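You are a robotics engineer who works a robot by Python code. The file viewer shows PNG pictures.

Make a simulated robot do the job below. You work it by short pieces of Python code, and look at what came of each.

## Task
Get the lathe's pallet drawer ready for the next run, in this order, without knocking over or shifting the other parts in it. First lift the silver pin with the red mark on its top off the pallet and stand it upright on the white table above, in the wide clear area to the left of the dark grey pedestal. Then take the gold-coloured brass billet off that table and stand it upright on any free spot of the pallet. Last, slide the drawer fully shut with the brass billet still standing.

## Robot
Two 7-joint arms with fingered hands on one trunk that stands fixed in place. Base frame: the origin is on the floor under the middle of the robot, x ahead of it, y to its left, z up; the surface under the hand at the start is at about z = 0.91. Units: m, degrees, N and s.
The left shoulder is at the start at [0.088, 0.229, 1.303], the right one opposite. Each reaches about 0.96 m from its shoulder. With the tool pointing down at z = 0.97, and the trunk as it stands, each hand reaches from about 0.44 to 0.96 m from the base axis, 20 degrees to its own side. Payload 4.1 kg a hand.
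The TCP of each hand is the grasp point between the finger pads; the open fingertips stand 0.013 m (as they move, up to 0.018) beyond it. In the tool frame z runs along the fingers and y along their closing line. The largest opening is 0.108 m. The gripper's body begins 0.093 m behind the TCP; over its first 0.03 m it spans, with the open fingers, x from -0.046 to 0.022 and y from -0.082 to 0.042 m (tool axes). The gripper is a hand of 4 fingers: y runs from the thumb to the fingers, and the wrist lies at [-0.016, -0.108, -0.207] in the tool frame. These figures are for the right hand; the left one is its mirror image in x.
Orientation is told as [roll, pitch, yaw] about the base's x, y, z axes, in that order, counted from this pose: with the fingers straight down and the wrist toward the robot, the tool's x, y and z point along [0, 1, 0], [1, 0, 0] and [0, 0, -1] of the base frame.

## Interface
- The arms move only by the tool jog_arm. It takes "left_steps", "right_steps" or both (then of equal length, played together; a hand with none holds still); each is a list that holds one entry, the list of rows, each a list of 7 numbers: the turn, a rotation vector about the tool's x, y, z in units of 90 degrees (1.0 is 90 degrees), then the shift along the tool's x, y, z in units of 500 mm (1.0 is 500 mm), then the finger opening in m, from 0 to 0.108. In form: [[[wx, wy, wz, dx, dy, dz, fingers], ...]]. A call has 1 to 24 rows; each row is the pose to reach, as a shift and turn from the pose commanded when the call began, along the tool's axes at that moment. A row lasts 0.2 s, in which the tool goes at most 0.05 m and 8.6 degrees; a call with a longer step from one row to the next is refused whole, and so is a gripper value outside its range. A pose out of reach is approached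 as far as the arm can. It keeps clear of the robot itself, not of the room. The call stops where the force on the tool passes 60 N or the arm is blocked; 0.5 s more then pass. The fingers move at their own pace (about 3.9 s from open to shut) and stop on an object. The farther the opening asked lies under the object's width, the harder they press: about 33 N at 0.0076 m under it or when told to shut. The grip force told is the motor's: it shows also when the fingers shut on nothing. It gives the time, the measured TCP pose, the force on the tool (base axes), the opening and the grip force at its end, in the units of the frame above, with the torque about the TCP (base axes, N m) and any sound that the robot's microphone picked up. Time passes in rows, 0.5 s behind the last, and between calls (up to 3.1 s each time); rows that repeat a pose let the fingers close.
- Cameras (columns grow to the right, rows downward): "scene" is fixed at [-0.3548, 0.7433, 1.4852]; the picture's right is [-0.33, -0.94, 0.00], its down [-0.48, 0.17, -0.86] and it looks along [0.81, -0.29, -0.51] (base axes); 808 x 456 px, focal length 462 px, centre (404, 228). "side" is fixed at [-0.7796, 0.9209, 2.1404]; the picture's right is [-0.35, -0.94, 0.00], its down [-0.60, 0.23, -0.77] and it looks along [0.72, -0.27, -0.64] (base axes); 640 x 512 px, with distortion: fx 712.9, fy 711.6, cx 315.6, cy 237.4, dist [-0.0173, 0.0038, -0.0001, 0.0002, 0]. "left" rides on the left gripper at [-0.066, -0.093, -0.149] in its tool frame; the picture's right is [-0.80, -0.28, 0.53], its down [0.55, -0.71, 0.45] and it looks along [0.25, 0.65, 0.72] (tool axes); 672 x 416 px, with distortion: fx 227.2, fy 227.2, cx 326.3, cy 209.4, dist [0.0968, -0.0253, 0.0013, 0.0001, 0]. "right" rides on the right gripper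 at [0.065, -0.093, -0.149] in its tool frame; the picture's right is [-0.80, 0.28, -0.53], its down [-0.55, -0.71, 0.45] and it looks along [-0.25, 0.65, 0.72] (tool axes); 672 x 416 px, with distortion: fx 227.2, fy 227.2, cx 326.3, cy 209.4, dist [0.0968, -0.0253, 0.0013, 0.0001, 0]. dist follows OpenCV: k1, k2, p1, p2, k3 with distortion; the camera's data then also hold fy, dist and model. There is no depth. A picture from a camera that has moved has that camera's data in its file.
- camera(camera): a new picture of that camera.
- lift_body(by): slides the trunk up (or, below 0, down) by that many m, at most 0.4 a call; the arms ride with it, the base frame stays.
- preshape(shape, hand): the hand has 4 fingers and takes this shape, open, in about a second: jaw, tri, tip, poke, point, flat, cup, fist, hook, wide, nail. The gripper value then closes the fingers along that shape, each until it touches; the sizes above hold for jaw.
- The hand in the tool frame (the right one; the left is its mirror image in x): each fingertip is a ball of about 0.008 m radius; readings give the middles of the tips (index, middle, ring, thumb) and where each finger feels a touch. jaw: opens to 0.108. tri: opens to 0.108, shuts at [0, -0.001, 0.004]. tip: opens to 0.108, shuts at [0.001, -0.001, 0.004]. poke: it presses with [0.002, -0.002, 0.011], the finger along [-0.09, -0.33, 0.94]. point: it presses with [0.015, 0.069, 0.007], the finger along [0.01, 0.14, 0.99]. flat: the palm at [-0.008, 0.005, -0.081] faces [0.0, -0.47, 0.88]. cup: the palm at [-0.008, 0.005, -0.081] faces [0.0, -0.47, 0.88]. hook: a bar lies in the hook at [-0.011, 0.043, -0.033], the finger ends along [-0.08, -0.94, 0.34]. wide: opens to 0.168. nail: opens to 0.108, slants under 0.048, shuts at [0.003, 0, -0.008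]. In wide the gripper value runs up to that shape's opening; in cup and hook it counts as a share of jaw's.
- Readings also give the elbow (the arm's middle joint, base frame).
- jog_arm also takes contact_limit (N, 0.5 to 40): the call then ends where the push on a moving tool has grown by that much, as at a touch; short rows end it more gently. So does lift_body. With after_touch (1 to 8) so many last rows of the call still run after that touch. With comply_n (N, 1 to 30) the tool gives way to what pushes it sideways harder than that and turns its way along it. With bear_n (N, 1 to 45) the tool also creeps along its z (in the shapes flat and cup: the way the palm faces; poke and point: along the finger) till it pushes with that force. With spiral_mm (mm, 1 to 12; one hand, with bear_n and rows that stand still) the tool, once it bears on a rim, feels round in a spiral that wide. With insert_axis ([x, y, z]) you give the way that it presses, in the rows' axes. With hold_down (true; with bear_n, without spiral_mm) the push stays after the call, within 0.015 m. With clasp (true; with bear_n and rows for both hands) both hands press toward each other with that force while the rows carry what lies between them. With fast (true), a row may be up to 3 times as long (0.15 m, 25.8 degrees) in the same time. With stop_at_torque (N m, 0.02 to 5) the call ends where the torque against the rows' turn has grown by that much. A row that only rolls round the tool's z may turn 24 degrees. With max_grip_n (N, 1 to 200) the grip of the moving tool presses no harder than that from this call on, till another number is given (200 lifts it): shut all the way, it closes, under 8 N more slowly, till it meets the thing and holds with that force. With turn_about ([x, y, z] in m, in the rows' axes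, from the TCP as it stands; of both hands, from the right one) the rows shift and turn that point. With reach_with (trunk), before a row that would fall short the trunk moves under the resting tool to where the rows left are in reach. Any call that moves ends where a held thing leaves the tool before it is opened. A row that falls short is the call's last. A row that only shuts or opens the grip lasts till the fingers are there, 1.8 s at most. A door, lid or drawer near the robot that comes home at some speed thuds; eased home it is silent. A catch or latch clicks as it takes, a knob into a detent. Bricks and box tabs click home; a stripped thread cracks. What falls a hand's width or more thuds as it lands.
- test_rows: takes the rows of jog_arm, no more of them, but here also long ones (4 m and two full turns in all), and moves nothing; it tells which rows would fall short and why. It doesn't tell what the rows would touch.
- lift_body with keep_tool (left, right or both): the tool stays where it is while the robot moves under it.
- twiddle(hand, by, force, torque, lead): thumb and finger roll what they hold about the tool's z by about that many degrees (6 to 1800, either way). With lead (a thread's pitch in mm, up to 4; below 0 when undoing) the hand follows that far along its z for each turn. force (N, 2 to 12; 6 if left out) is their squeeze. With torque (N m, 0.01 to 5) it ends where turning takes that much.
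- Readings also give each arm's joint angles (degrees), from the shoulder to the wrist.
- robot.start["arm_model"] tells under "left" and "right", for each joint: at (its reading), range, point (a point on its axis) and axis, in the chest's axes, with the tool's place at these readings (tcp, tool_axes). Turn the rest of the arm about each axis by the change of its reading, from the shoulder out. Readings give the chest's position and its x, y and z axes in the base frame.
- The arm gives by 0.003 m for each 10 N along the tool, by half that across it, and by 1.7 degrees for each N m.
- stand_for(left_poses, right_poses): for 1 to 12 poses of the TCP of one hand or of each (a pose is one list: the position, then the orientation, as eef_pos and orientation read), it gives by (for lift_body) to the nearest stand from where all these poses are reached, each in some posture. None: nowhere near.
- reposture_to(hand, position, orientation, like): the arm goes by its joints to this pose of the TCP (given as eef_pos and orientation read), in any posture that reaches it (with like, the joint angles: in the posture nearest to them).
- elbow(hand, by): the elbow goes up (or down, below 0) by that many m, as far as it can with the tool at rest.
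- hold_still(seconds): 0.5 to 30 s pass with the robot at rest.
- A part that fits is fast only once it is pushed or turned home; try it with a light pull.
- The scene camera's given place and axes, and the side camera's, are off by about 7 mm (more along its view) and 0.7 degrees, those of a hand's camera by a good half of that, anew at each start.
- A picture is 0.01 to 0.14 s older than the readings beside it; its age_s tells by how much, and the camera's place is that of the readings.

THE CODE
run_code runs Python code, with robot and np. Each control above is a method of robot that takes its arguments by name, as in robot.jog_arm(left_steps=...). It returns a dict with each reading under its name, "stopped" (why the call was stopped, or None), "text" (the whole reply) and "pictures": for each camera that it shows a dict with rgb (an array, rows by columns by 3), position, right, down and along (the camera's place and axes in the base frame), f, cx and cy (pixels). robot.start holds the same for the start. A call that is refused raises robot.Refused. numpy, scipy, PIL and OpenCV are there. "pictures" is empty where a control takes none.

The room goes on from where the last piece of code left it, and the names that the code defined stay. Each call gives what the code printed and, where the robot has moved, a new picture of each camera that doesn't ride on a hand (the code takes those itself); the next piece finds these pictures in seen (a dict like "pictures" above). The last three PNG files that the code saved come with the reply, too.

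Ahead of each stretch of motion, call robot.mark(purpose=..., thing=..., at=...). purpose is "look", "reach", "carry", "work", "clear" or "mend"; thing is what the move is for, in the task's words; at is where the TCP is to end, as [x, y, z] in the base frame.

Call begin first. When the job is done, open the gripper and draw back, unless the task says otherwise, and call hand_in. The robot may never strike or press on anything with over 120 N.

Request:
begin()

```text
The code runs in /workdir/runs/start0.
time_s: 0.0
left_eef_pos: [0.319, 0.4755, 1.2179]
left_orientation: [-0.1, 0.2, 0.0]
left_wrist_force: [0.5, 0.5, -0.2]
left_wrist_torque: [0.02, -0.02, -0.01]
left_grip_width: 0.1076
left_grasp_force: 0.1
left_shape: jaw
left_fingertips: [[-0.0093, 0.0609, 0.004], [0.01, 0.0607, 0.0043], [0.0279, 0.0617, 0.0], [0.0069, -0.0613, 0.002]]
left_joint angles: [124.7, 24.2, 97.5, 127.9, -92.4, -96.3, -125.0]
left_elbow: [0.3981, 0.244, 1.5285]
right_eef_pos: [0.6646, 0.1276, 1.1538]
right_orientation: [-0.1, 0.0, 0.1]
right_wrist_force: [0.3, -0.2, 0.2]
right_wrist_torque: [0.0, -0.01, -0.01]
right_grip_width: 0.108
right_grasp_force: 0.1
right_shape: jaw
right_fingertips: [[0.0092, 0.0611, 0.0035], [-0.0097, 0.0621, 0.0036], [-0.0284, 0.0616, 0.0002], [-0.0073, -0.0619, 0.002]]
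right_joint angles: [97.2, 21.3, -67.2, 73.4, -119.2, 86.0, -108.9]
right_elbow: [0.4704, -0.2136, 1.3524]
trunk travel left (down, up): [-0.778, 0.162]
chest position: [0.0057, 0.0025, 1.2712]
chest axes: [[1.0, -0.0002, -0.0043], [0.0002, 1.0, -0.0014], [0.0043, 0.0014, 1.0]]
at 0 s; pictures: scene, side
```

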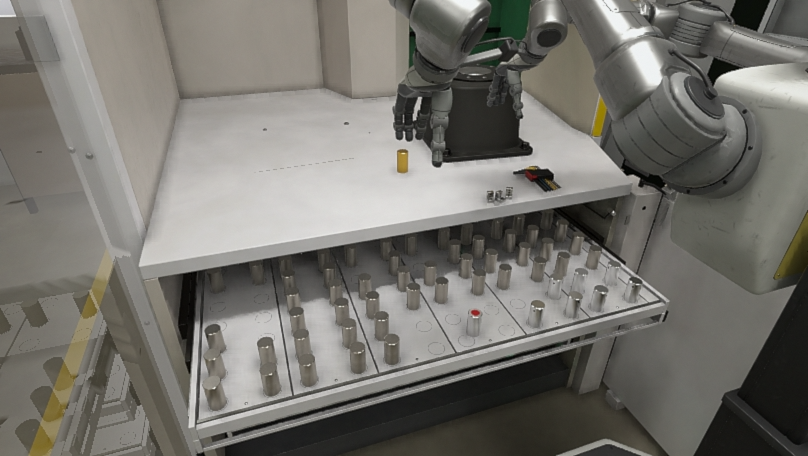

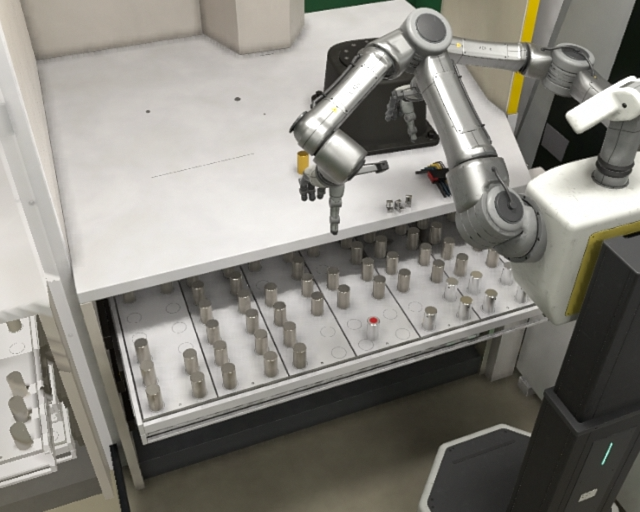

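```python
import numpy as np, cv2
from PIL import Image
print(robot.start.keys())
print(robot.start['text'])
print(robot.start['arm_model'])
P={}
for c in ['scene','side','left','right']:
    r=robot.camera(camera=c)
    p=r['pictures'][c]
    P[c]=p
    print(c,{k:v for k,v in p.items() if k!='rgb'})
def save(img,name,s=2,box=None):
    im=Image.fromarray(np.asarray(img).astype(np.uint8))
    if box: im=im.crop(box)
    im=im.resize((int(im.width*s),int(im.height*s)),Image.LANCZOS)
    im.save(name)
save(P['scene']['rgb'],'scene.png',2)
save(P['left']['rgb'],'left.png',2)
save(P['right']['rgb'],'right.png',2)
```

```text
dict_keys(['stopped', 'text', 'time_s', 'left_eef_pos', 'left_orientation', 'left_wrist_force', 'left_wrist_torque', 'left_grip_width', 'left_grasp_force', 'left_shape', 'left_fingertips', 'left_joint angles', 'left_elbow', 'right_eef_pos', 'right_orientation', 'right_wrist_force', 'right_wrist_torque', 'right_grip_width', 'right_grasp_force', 'right_shape', 'right_fingertips', 'right_joint angles', 'right_elbow', 'trunk travel left (down, up)', 'chest position', 'chest axes', 'pictures', 'arm_model'])
time_s: 0.0
left_eef_pos: [0.319, 0.4755, 1.2179]
left_orientation: [-0.1, 0.2, 0.0]
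left_wrist_force: [0.5, 0.5, -0.2]
left_wrist_torque: [0.02, -0.02, -0.01]
left_grip_width: 0.1076
left_grasp_force: 0.1
left_shape: jaw
left_fingertips: [[-0.0093, 0.0609, 0.004], [0.01, 0.0607, 0.0043], [0.0279, 0.0617, 0.0], [0.0069, -0.0613, 0.002]]
left_joint angles: [124.7, 24.2, 97.5, 127.9, -92.4, -96.3, -125.0]
left_elbow: [0.3981, 0.244, 1.5285]
right_eef_pos: [0.6646, 0.1276, 1.1538]
right_orientation: [-0.1, 0.0, 0.1]
right_wrist_force: [0.3, -0.2, 0.2]
right_wrist_torque: [0.0, -0.01, -0.01]
right_grip_width: 0.108
right_grasp_force: 0.1
right_shape: jaw
right_fingertips: [[0.0092, 0.0611, 0.0035], [-0.0097, 0.0621, 0.0036], [-0.0284, 0.0616, 0.0002], [-0.0073, -0.0619, 0.002]]
right_joint angles: [97.2, 21.3, -67.2, 73.4, -119.2, 86.0, -108.9]
right_elbow: [0.4704, -0.2136, 1.3524]
trunk travel left (down, up): [-0.778, 0.162]
chest position: [0.0057, 0.0025, 1.2712]
chest axes: [[1.0, -0.0002, -0.0043], [0.0002, 1.0, -0.0014], [0.0043, 0.0014, 1.0]]
{'left': {'at': [124.72, 24.24, 97.5, 127.86, -92.44, -96.3, -125.05], 'range': [[-66.0, 170.0], [-23.0, 147.0], [-147.0, 147.0], [2.0, 144.0], [-164.0, 164.0], [-115.0, 115.0], [-172.0, 172.0]], 'point': [[0.0646, 0.1639, 0.0008], [0.0823, 0.2274, 0.0336], [0.1757, 0.2215, 0.1002], [0.3929, 0.2393, 0.2594], [0.3577, 0.3432, 0.2489], [0.1987, 0.4886, 0.1584], [0.2321, 0.4887, 0.1148]], 'axis': [[0.0013, -0.9549, -0.2968], [-0.5729, -0.244, 0.7825], [-0.8133, 0.0506, -0.5796], [-0.5813, -0.1155, 0.8055], [0.5198, -0.8143, 0.2584], [0.6503, 0.5733, 0.4985], [-0.6078, -0.0012, 0.7941]], 'slides': [False, False, False, False, False, False, False], 'tcp': [0.3084, 0.4728, -0.0477], 'tool_axes': [[0.0002, 1.0, 0.0017], [1.0, -0.0002, 0.0075], [0.0075, 0.0017, -1.0]]}, 'right': {'at': [97.17, 21.31, -67.15, 73.42, -119.22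, 86.02, -108.85], 'range': [[-66.0, 170.0], [-23.0, 147.0], [-147.0, 147.0], [2.0, 144.0], [-164.0, 164.0], [-115.0, 115.0], [-172.0, 172.0]], 'point': [[0.0646, -0.1674, 0.0004], [0.0861, -0.2338, 0.0237], [0.1997, -0.2375, 0.0403], [0.4653, -0.2147, 0.0823], [0.5265, -0.1249, 0.1008], [0.5445, 0.1081, 0.0954], [0.578, 0.1081, 0.0517]], 'axis': [[-0.0013, -0.9557, 0.2942], [0.1289, -0.2919, -0.9477], [0.989, -0.032, 0.1444], [-0.1469, -0.1022, 0.9839], [0.2983, 0.9438, 0.1426], [-0.7514, 0.3243, -0.5746], [0.6078, 0.0013, -0.7941]], 'slides': [False, False, False, False, False, False, False], 'tcp': [0.6543, 0.1246, -0.1107], 'tool_axes': [[0.0002, 1.0, 0.0018], [1.0, -0.0002, 0.0076], [0.0076, 0.0018, -1.0]]}}
scene {'position': array([-0.3548,  0.7433,  1.4852]), 'right': array([-0.3321, -0.9432,  0.    ]), 'down': array([-0.4838,  0.1703, -0.8585]), 'along': array([ 0.8097, -0.2851, -0.5129]), 'f': 462.2, 'cx': 404.0, 'cy': 228.0, 'age_s': 0.036}
side {'position': array([-0.7796,  0.9209,  2.1404]), 'right': array([-0.3529, -0.9356,  0.    ]), 'down': array([-0.6004,  0.2265, -0.7669]), 'along': array([ 0.7176, -0.2707, -0.6417]), 'f': 712.9, 'cx': 315.6, 'cy': 237.4, 'fy': 711.6, 'dist': array([-0.0173,  0.0038, -0.0001,  0.0002,  0.    ]), 'model': 'radial', 'age_s': 0.024}
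left {'position': array([0.2258, 0.4113, 1.3672]), 'right': array([-0.2835, -0.7986, -0.531 ]), 'down': array([-0.7064,  0.5483, -0.4476]), 'along': array([ 0.6486,  0.2483, -0.7196]), 'f': 227.2, 'cx': 326.3, 'cy': 209.4, 'fy': 227.2, 'dist': array([ 0.0968, -0.0253,  0.0013,  0.0001,  0.    ]), 'model': 'radial', 'age_s': 0.043}
right {'position': array([0.5699, 0.1939, 1.3035]), 'right': array([ 0.2846, -0.7967,  0.5332]), 'down': array([-0.7056, -0.5505, -0.446 ]), 'along': array([ 0.6488, -0.2493, -0.7189]), 'f': 227.2, 'cx': 326.3, 'cy': 209.4, 'fy': 227.2, 'dist': array([ 0.0968, -0.0253,  0.0013,  0.0001,  0.    ]), 'model': 'radial', 'age_s': 0.056}
at 0 s; pictures: scene.png, left.png, right.png
```

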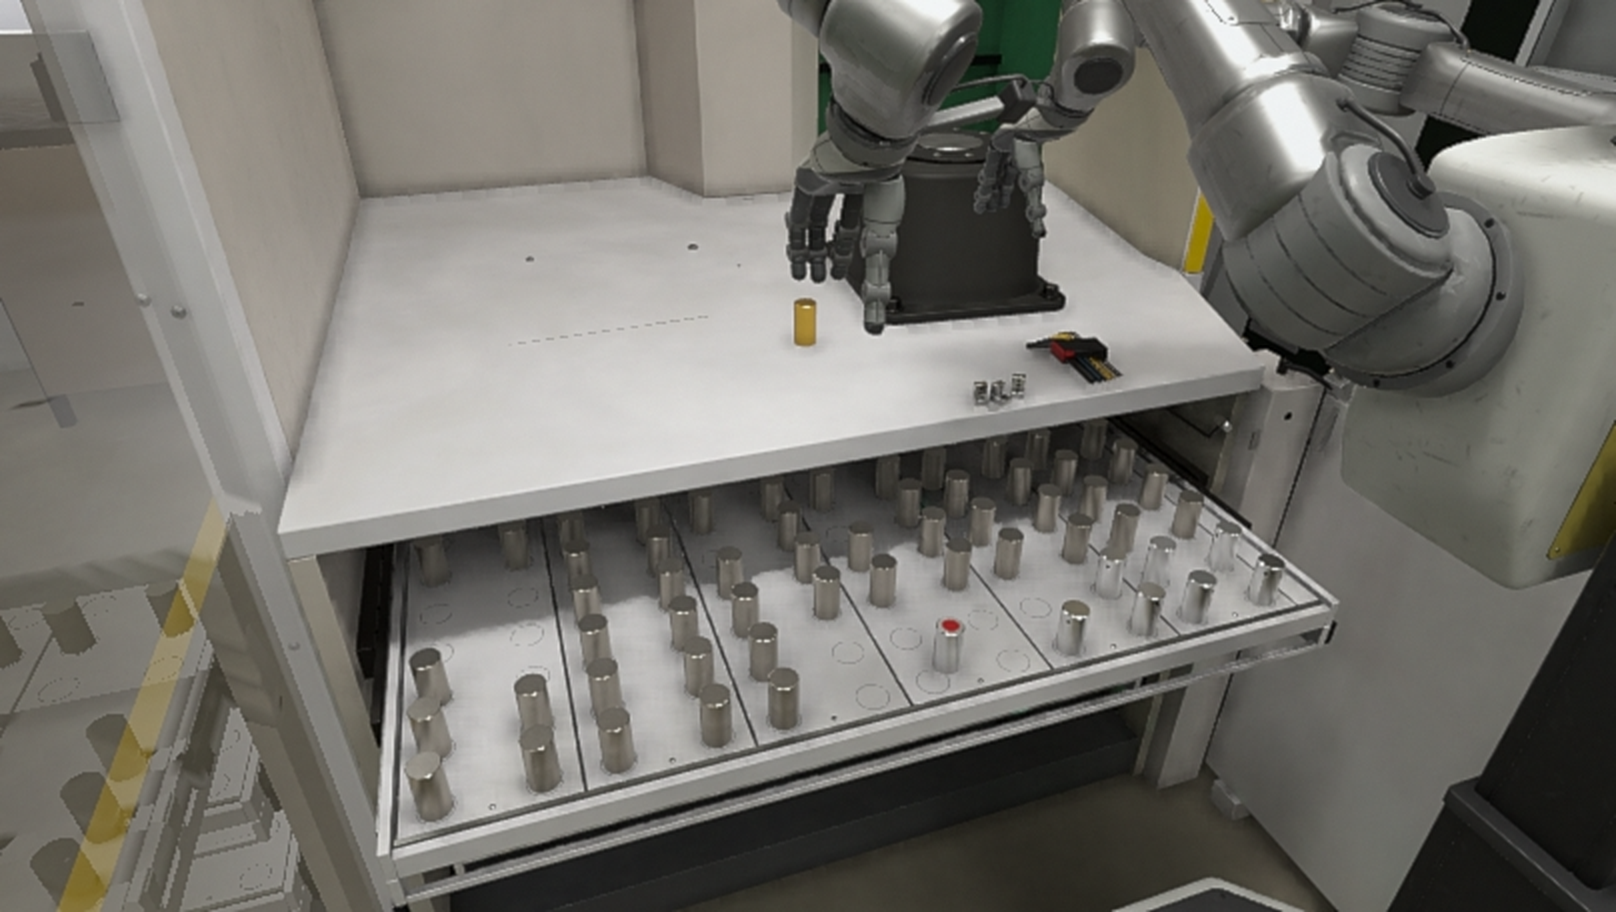

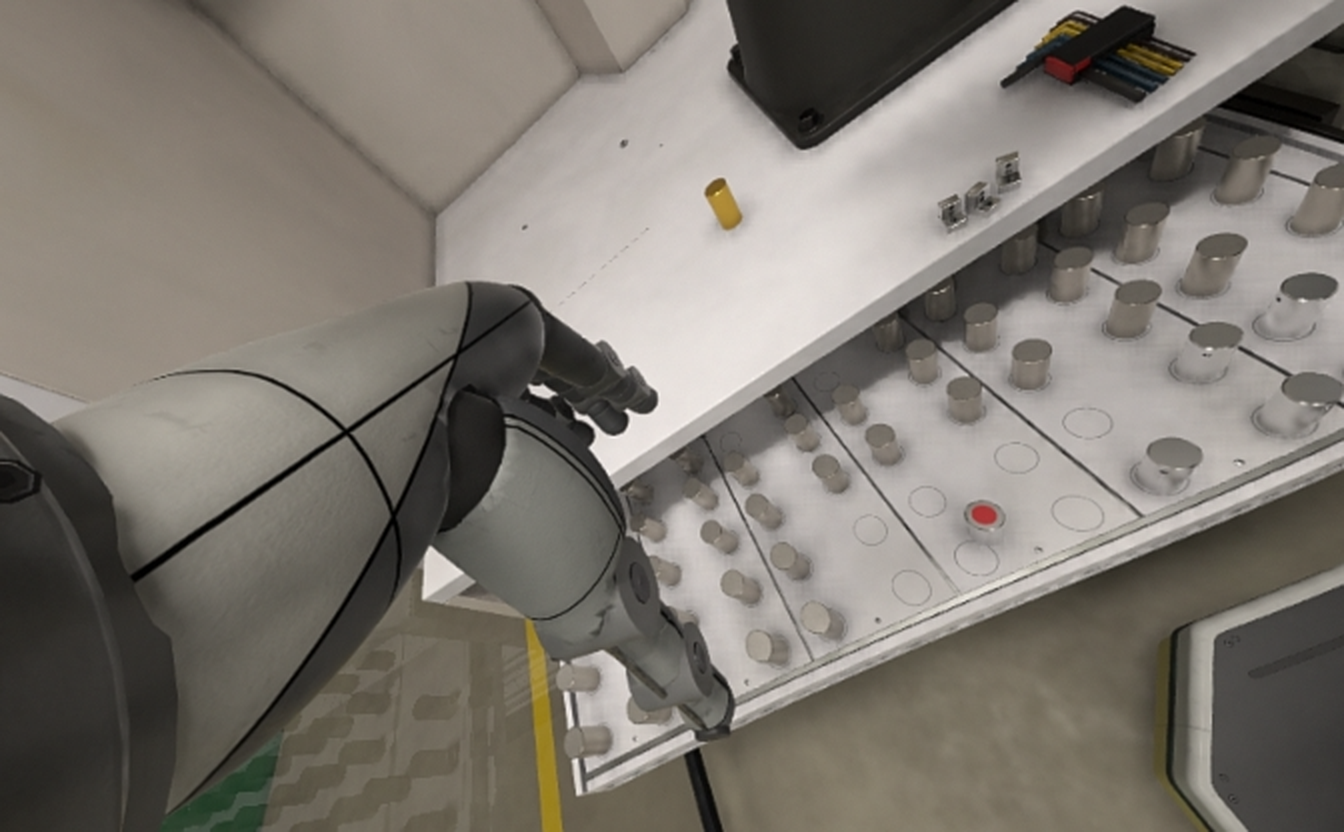

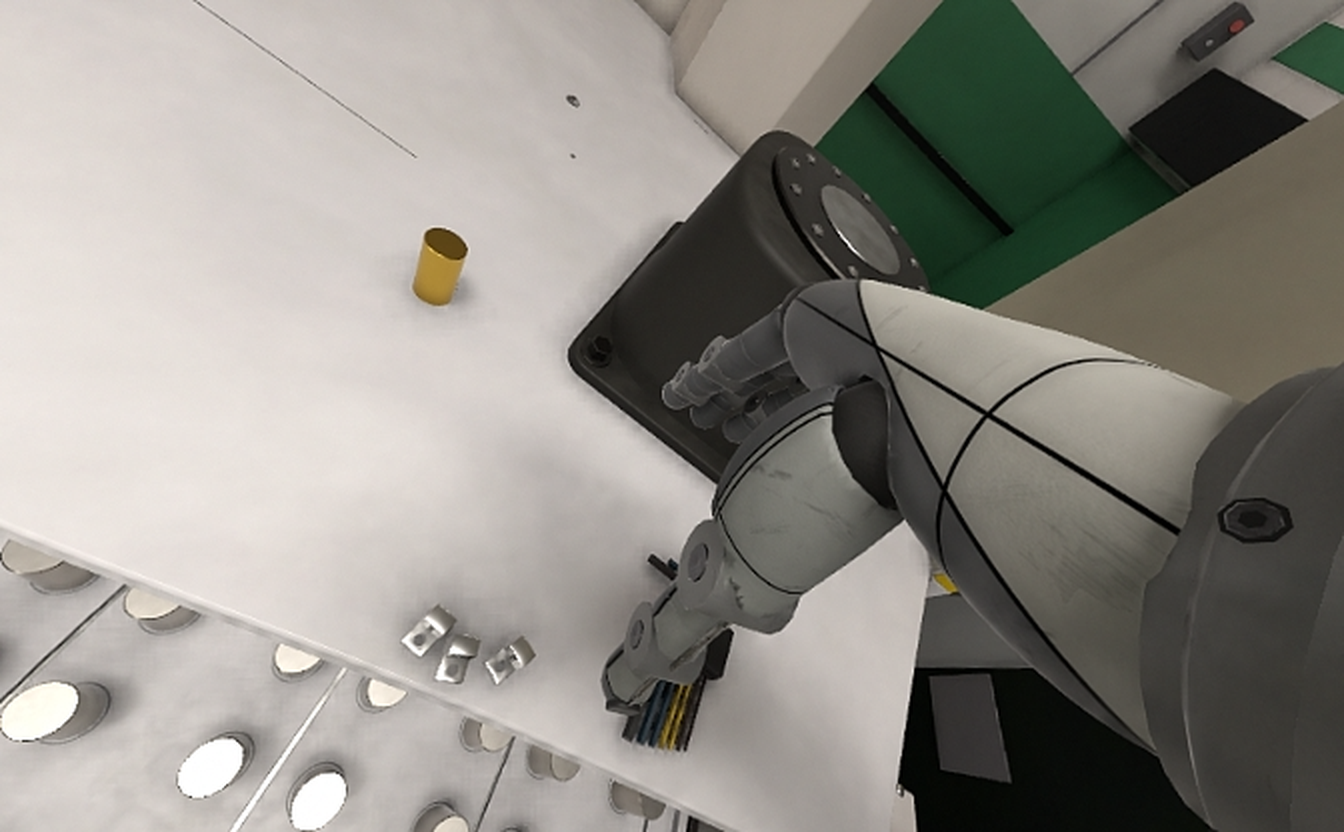

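```python
def KD(p):
    K=np.array([[p['f'],0,p['cx']],[0,p.get('fy',p['f']),p['cy']],[0,0,1.]])
    D=np.array(p.get('dist',np.zeros(5)),float)
    return K,D
def Rc(p):
    R=np.array([p['right'],p['down'],p['along']],float)
    u,s,vt=np.linalg.svd(R); return u@vt
def ray(p,uv):
    K,D=KD(p)
    n=cv2.undistortPointsIter(np.array([[uv]],float),K,D,None,None,(cv2.TERM_CRITERIA_COUNT|cv2.TERM_CRITERIA_EPS,100,1e-9))[0,0]
    d=Rc(p).T@np.array([n[0],n[1],1.]); return np.array(p['position'],float),d/np.linalg.norm(d)
def proj(p,X):
    K,D=KD(p)
    Xc=(np.atleast_2d(X)-p['position'])@Rc(p).T
    uv,_=cv2.projectPoints(Xc.astype(float),np.zeros(3),np.zeros(3),K,D)
    return uv[:,0,:].squeeze()
def onz(p,uv,z):
    o,d=ray(p,uv); return o+d*(z-o[2])/d[2]
def tri(obs):
    A=np.zeros((3,3));b=np.zeros(3)
    for p,uv in obs:
        o,d=ray(p,uv);M=np.eye(3)-np.outer(d,d);A+=M;b+=M@o
    X=np.linalg.solve(A,b)
    return X,[np.round(proj(p,X)-np.array(uv),1) for p,uv in obs]
from PIL import ImageDraw
def crop(p,box,s=8,step=10):
    im=Image.fromarray(np.asarray(p['rgb']).astype(np.uint8)).crop(box)
    im=im.resize((im.width*s,im.height*s),Image.BICUBIC)
    d=ImageDraw.Draw(im)
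    for x in range((box[0]//step+1)*step,box[2],step):
        X=(x-box[0]+0.5)*s; d.line([(X,0),(X,8)],fill=(0,0,255)); d.text((X+2,8),str(x),fill=(0,0,255))
        for y in range((box[1]//step+1)*step,box[3],step):
            Y=(y-box[1]+0.5)*s; d.ellipse([X-1,Y-1,X+1,Y+1],fill=(0,100,255))
    for y in range((box[1]//step+1)*step,box[3],step):
        Y=(y-box[1]+0.5)*s; d.line([(0,Y),(8,Y)],fill=(0,0,255)); d.text((10,Y-5),str(y),fill=(0,0,255))
    return im
def sheet(ims,name,cols=2):
    w=max(i.width for i in ims);h=max(i.height for i in ims)
    rows=(len(ims)+cols-1)//cols
    S=Image.new('RGB',(w*cols,h*rows),(255,255,255))
    for k,i in enumerate(ims): S.paste(i,((k%cols)*w,(k//cols)*h))
    S.save(name)
def cbox(u,v,r=30): return (int(u-r),int(v-r),int(u+r),int(v+r))
sheet([crop(P['scene'],cbox(474,322)),crop(P['side'],cbox(373,328)),crop(P['left'],cbox(492,260))],'a.png',3)
sheet([crop(P['scene'],cbox(402,160)),crop(P['side'],cbox(302,162)),crop(P['left'],cbox(361,102)),crop(P['right'],cbox(220,133))],'b.png',2)
save(P['side']['rgb'],'side.png',2)
```

```text
at 0 s; pictures: a.png, b.png, side.png
```

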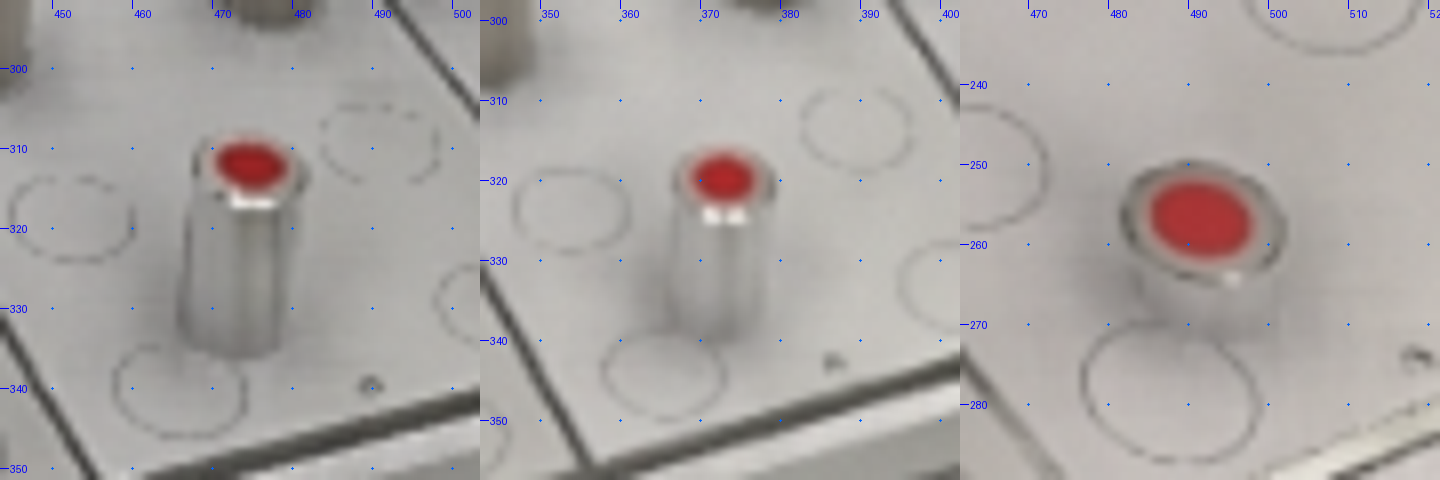

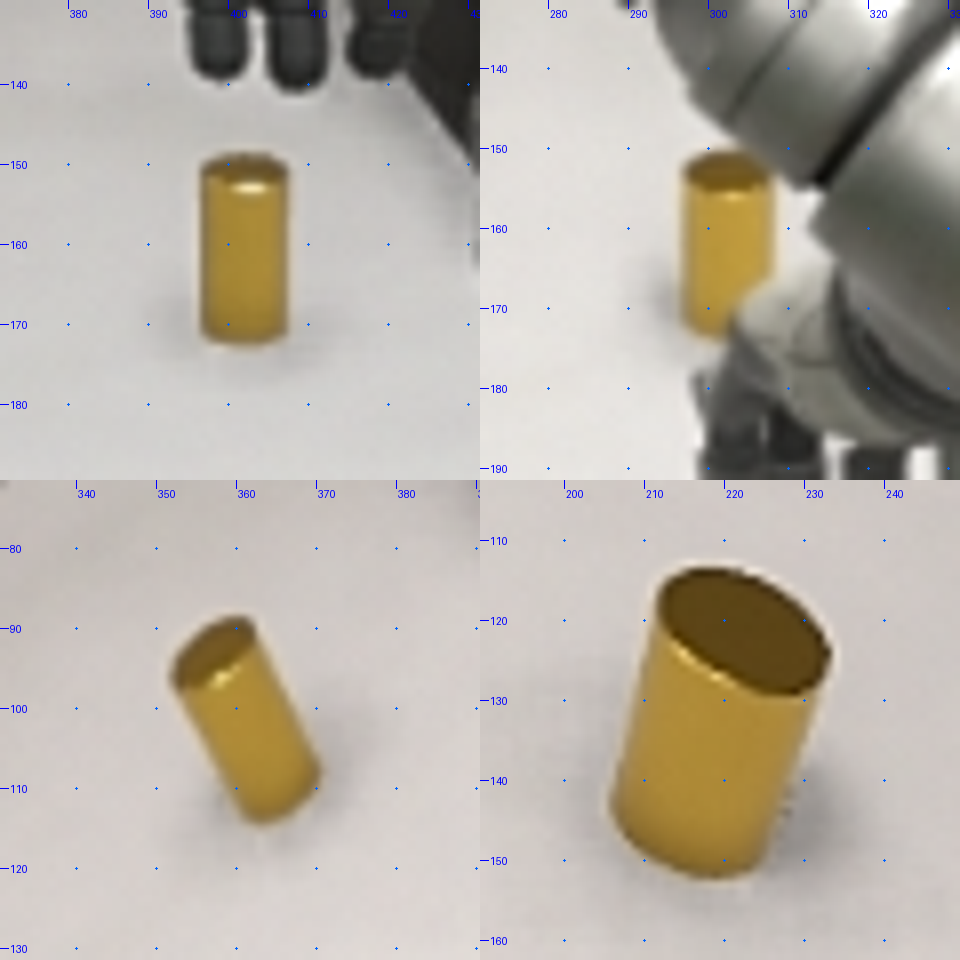

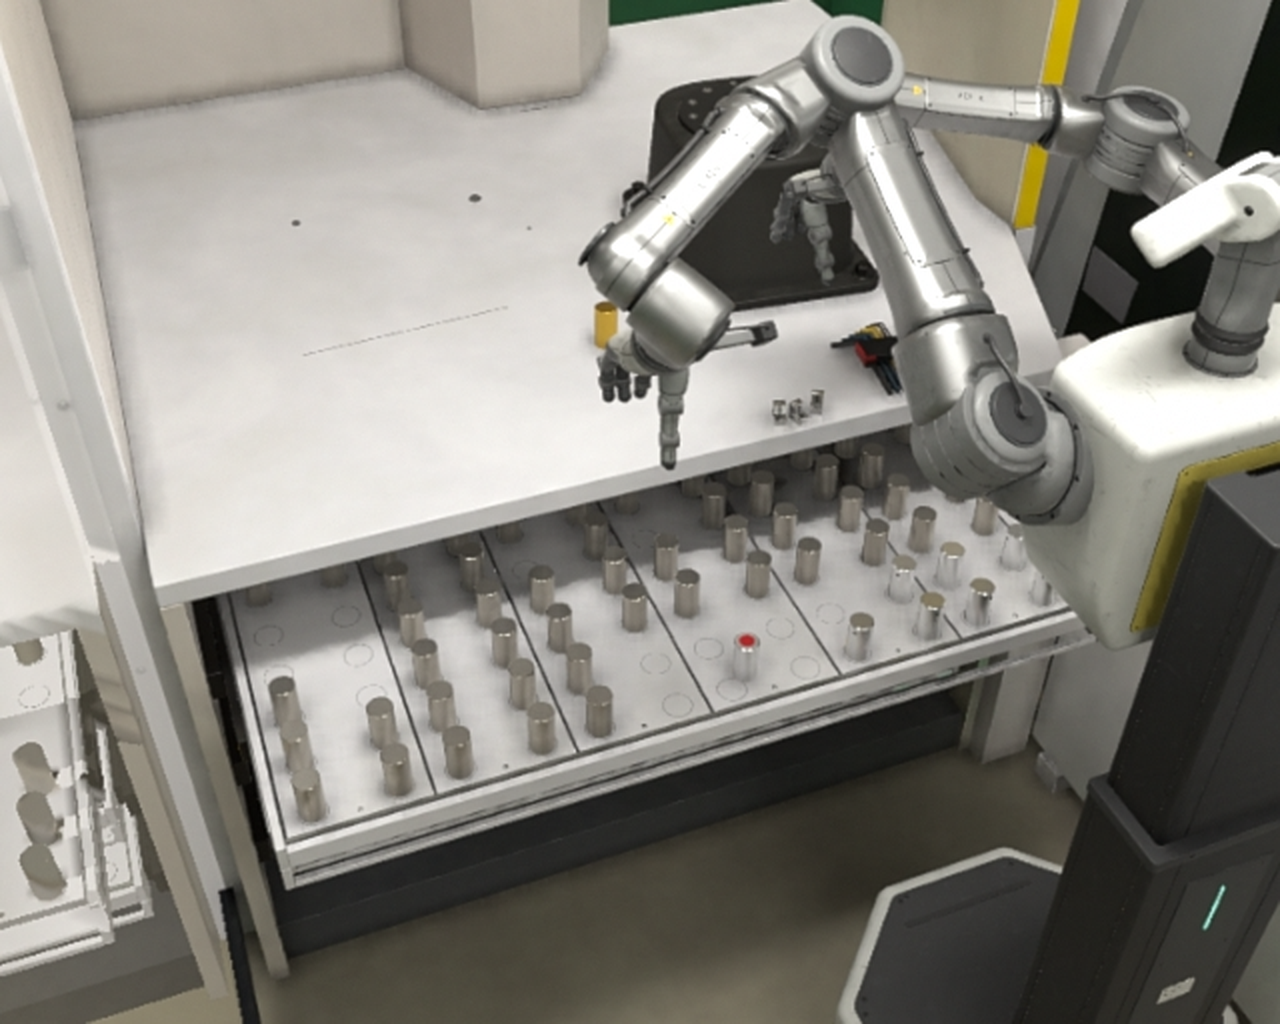

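```python
print(tri([(P['scene'],(474.8,312.2)),(P['side'],(372.9,319.8)),(P['left'],(491.6,256.9))]))
print(tri([(P['scene'],(402.1,150.7)),(P['side'],(302.6,152.9)),(P['left'],(357.2,93.2)),(P['right'],(222.4,121.3))]))
print(tri([(P['scene'],(402,170.2)),(P['left'],(365.3,110)),(P['right'],(215.5,144.7))]))
print(tri([(P['scene'],(489.8,339.7)),(P['side'],(386.7,342.7)),(P['left'],(518.7,273.8))]))
crop(P['scene'],(180,280,440,456),6,20).save('a.png')
crop(P['scene'],(420,240,690,400),6,20).save('b.png')
crop(P['left'],(400,180,672,380),6,20).save('c.png')
```

```text
(array([0.38869764, 0.30909187, 0.75206025]), [array([-2.6, -2.1]), array([2.9, 2. ]), array([-1. , -0.1])])
(array([0.89625358, 0.32050245, 0.97416863]), [array([-3.6, -1.7]), array([3. , 1.1]), array([-0.4,  0.1]), array([1.1, 2.4])])
(array([0.8898374 , 0.31906776, 0.91299411]), [array([-2.3, -1.7]), array([ 0.9, -0.2]), array([0.3, 3.4])])
(array([0.35131862, 0.28193877, 0.68941342]), [array([-2.4, -2.3]), array([2.8, 2. ]), array([-1.2,  0.1])])
at 0 s; pictures: a.png, b.png, c.png
```

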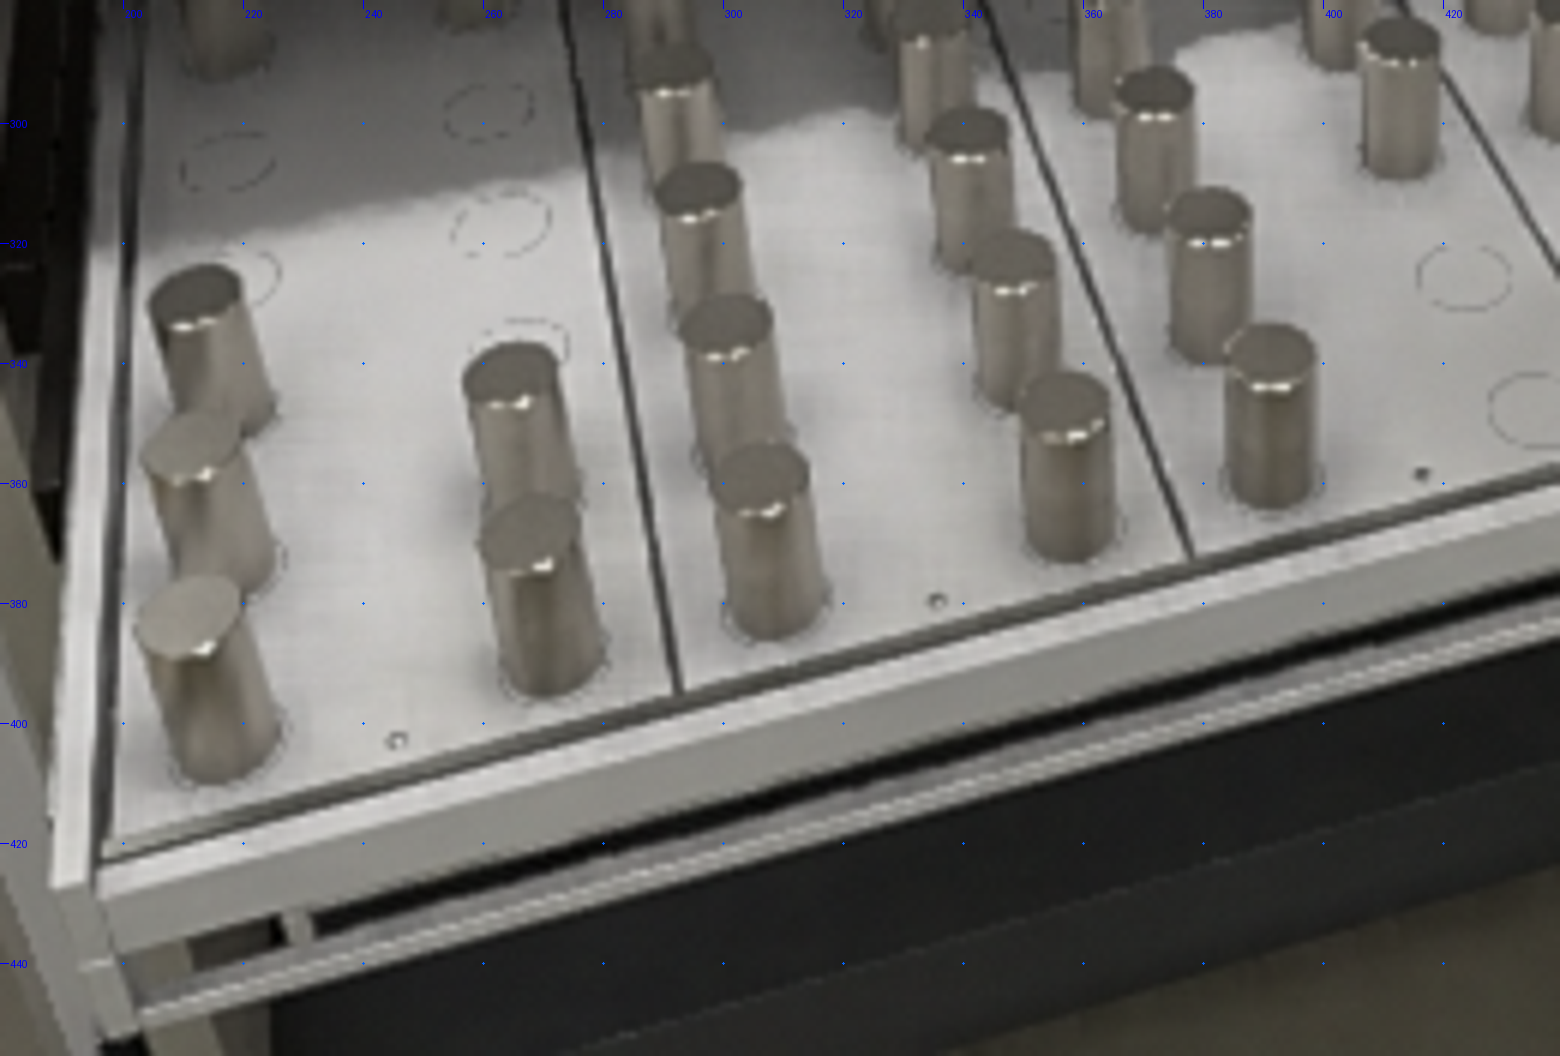

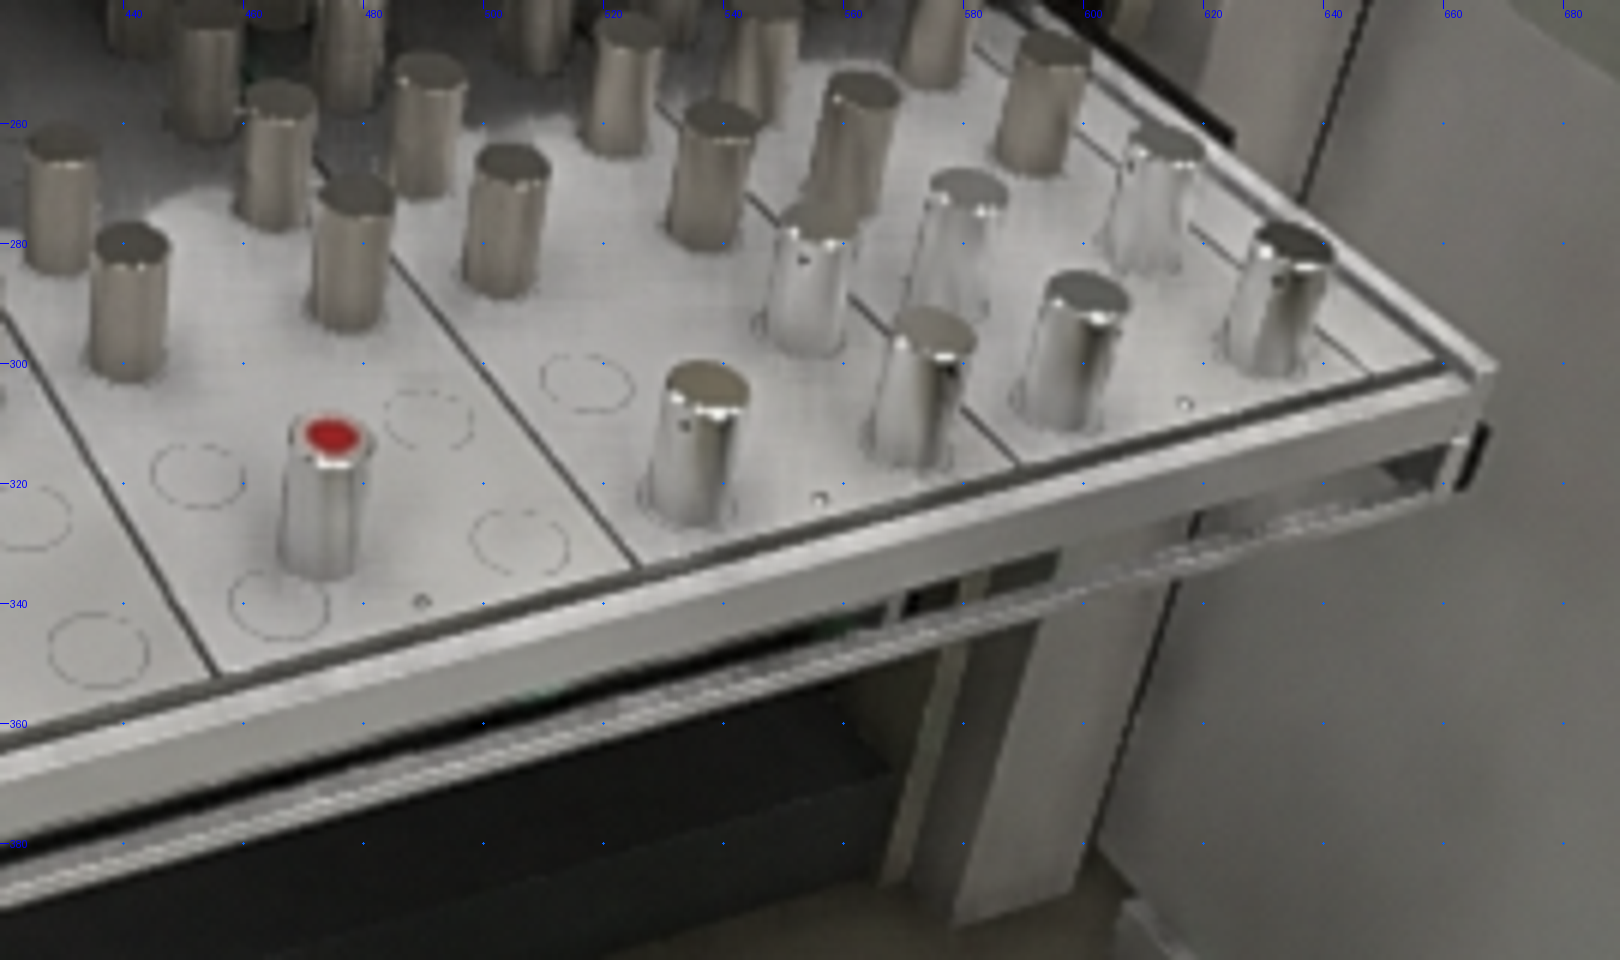

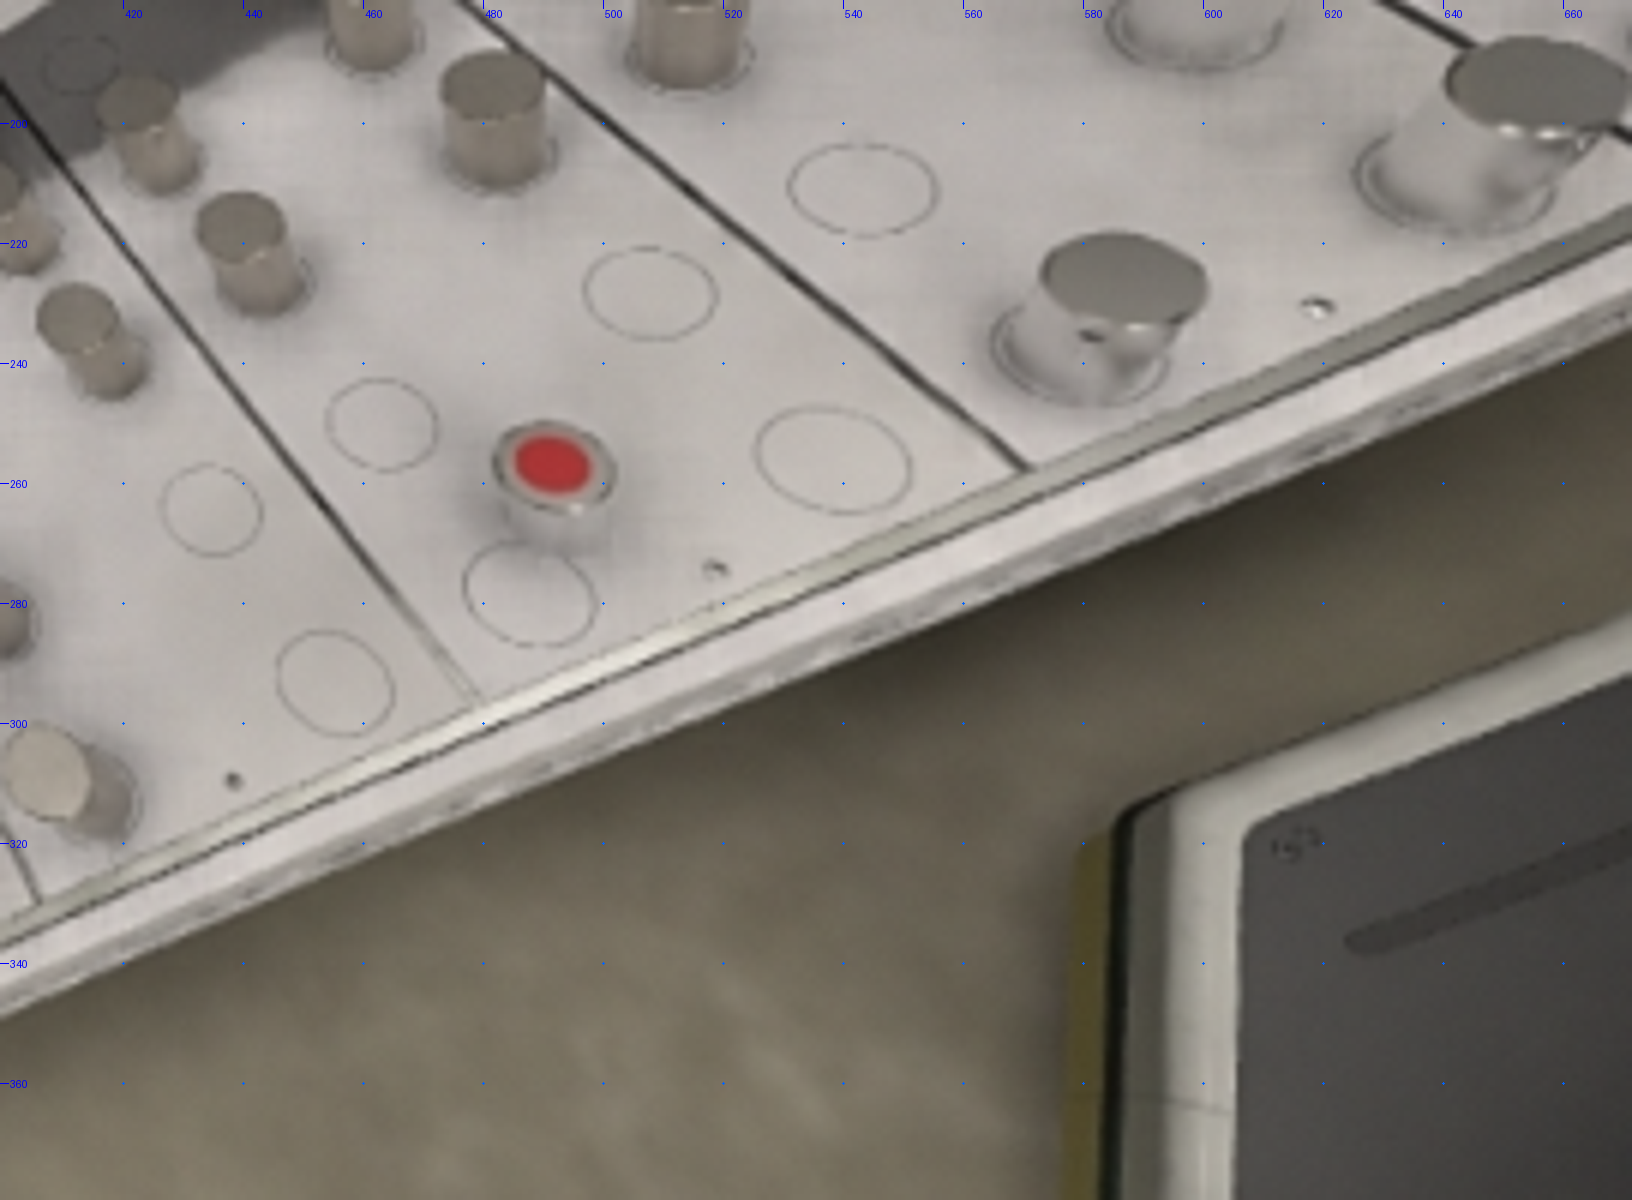

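```python
crop(P['side'],(120,260,400,460),6,20).save('a.png')
sheet([crop(P['scene'],(385,90,455,175),8,10),crop(P['scene'],(475,50,545,135),8,10),crop(P['side'],(285,160,355,245),8,10),crop(P['side'],(370,70,440,155),8,10)],'b.png',2)
crop(P['left'],(260,260,480,416),6,20).save('c.png')
```

```text
at 0 s; pictures: a.png, b.png, c.png
```

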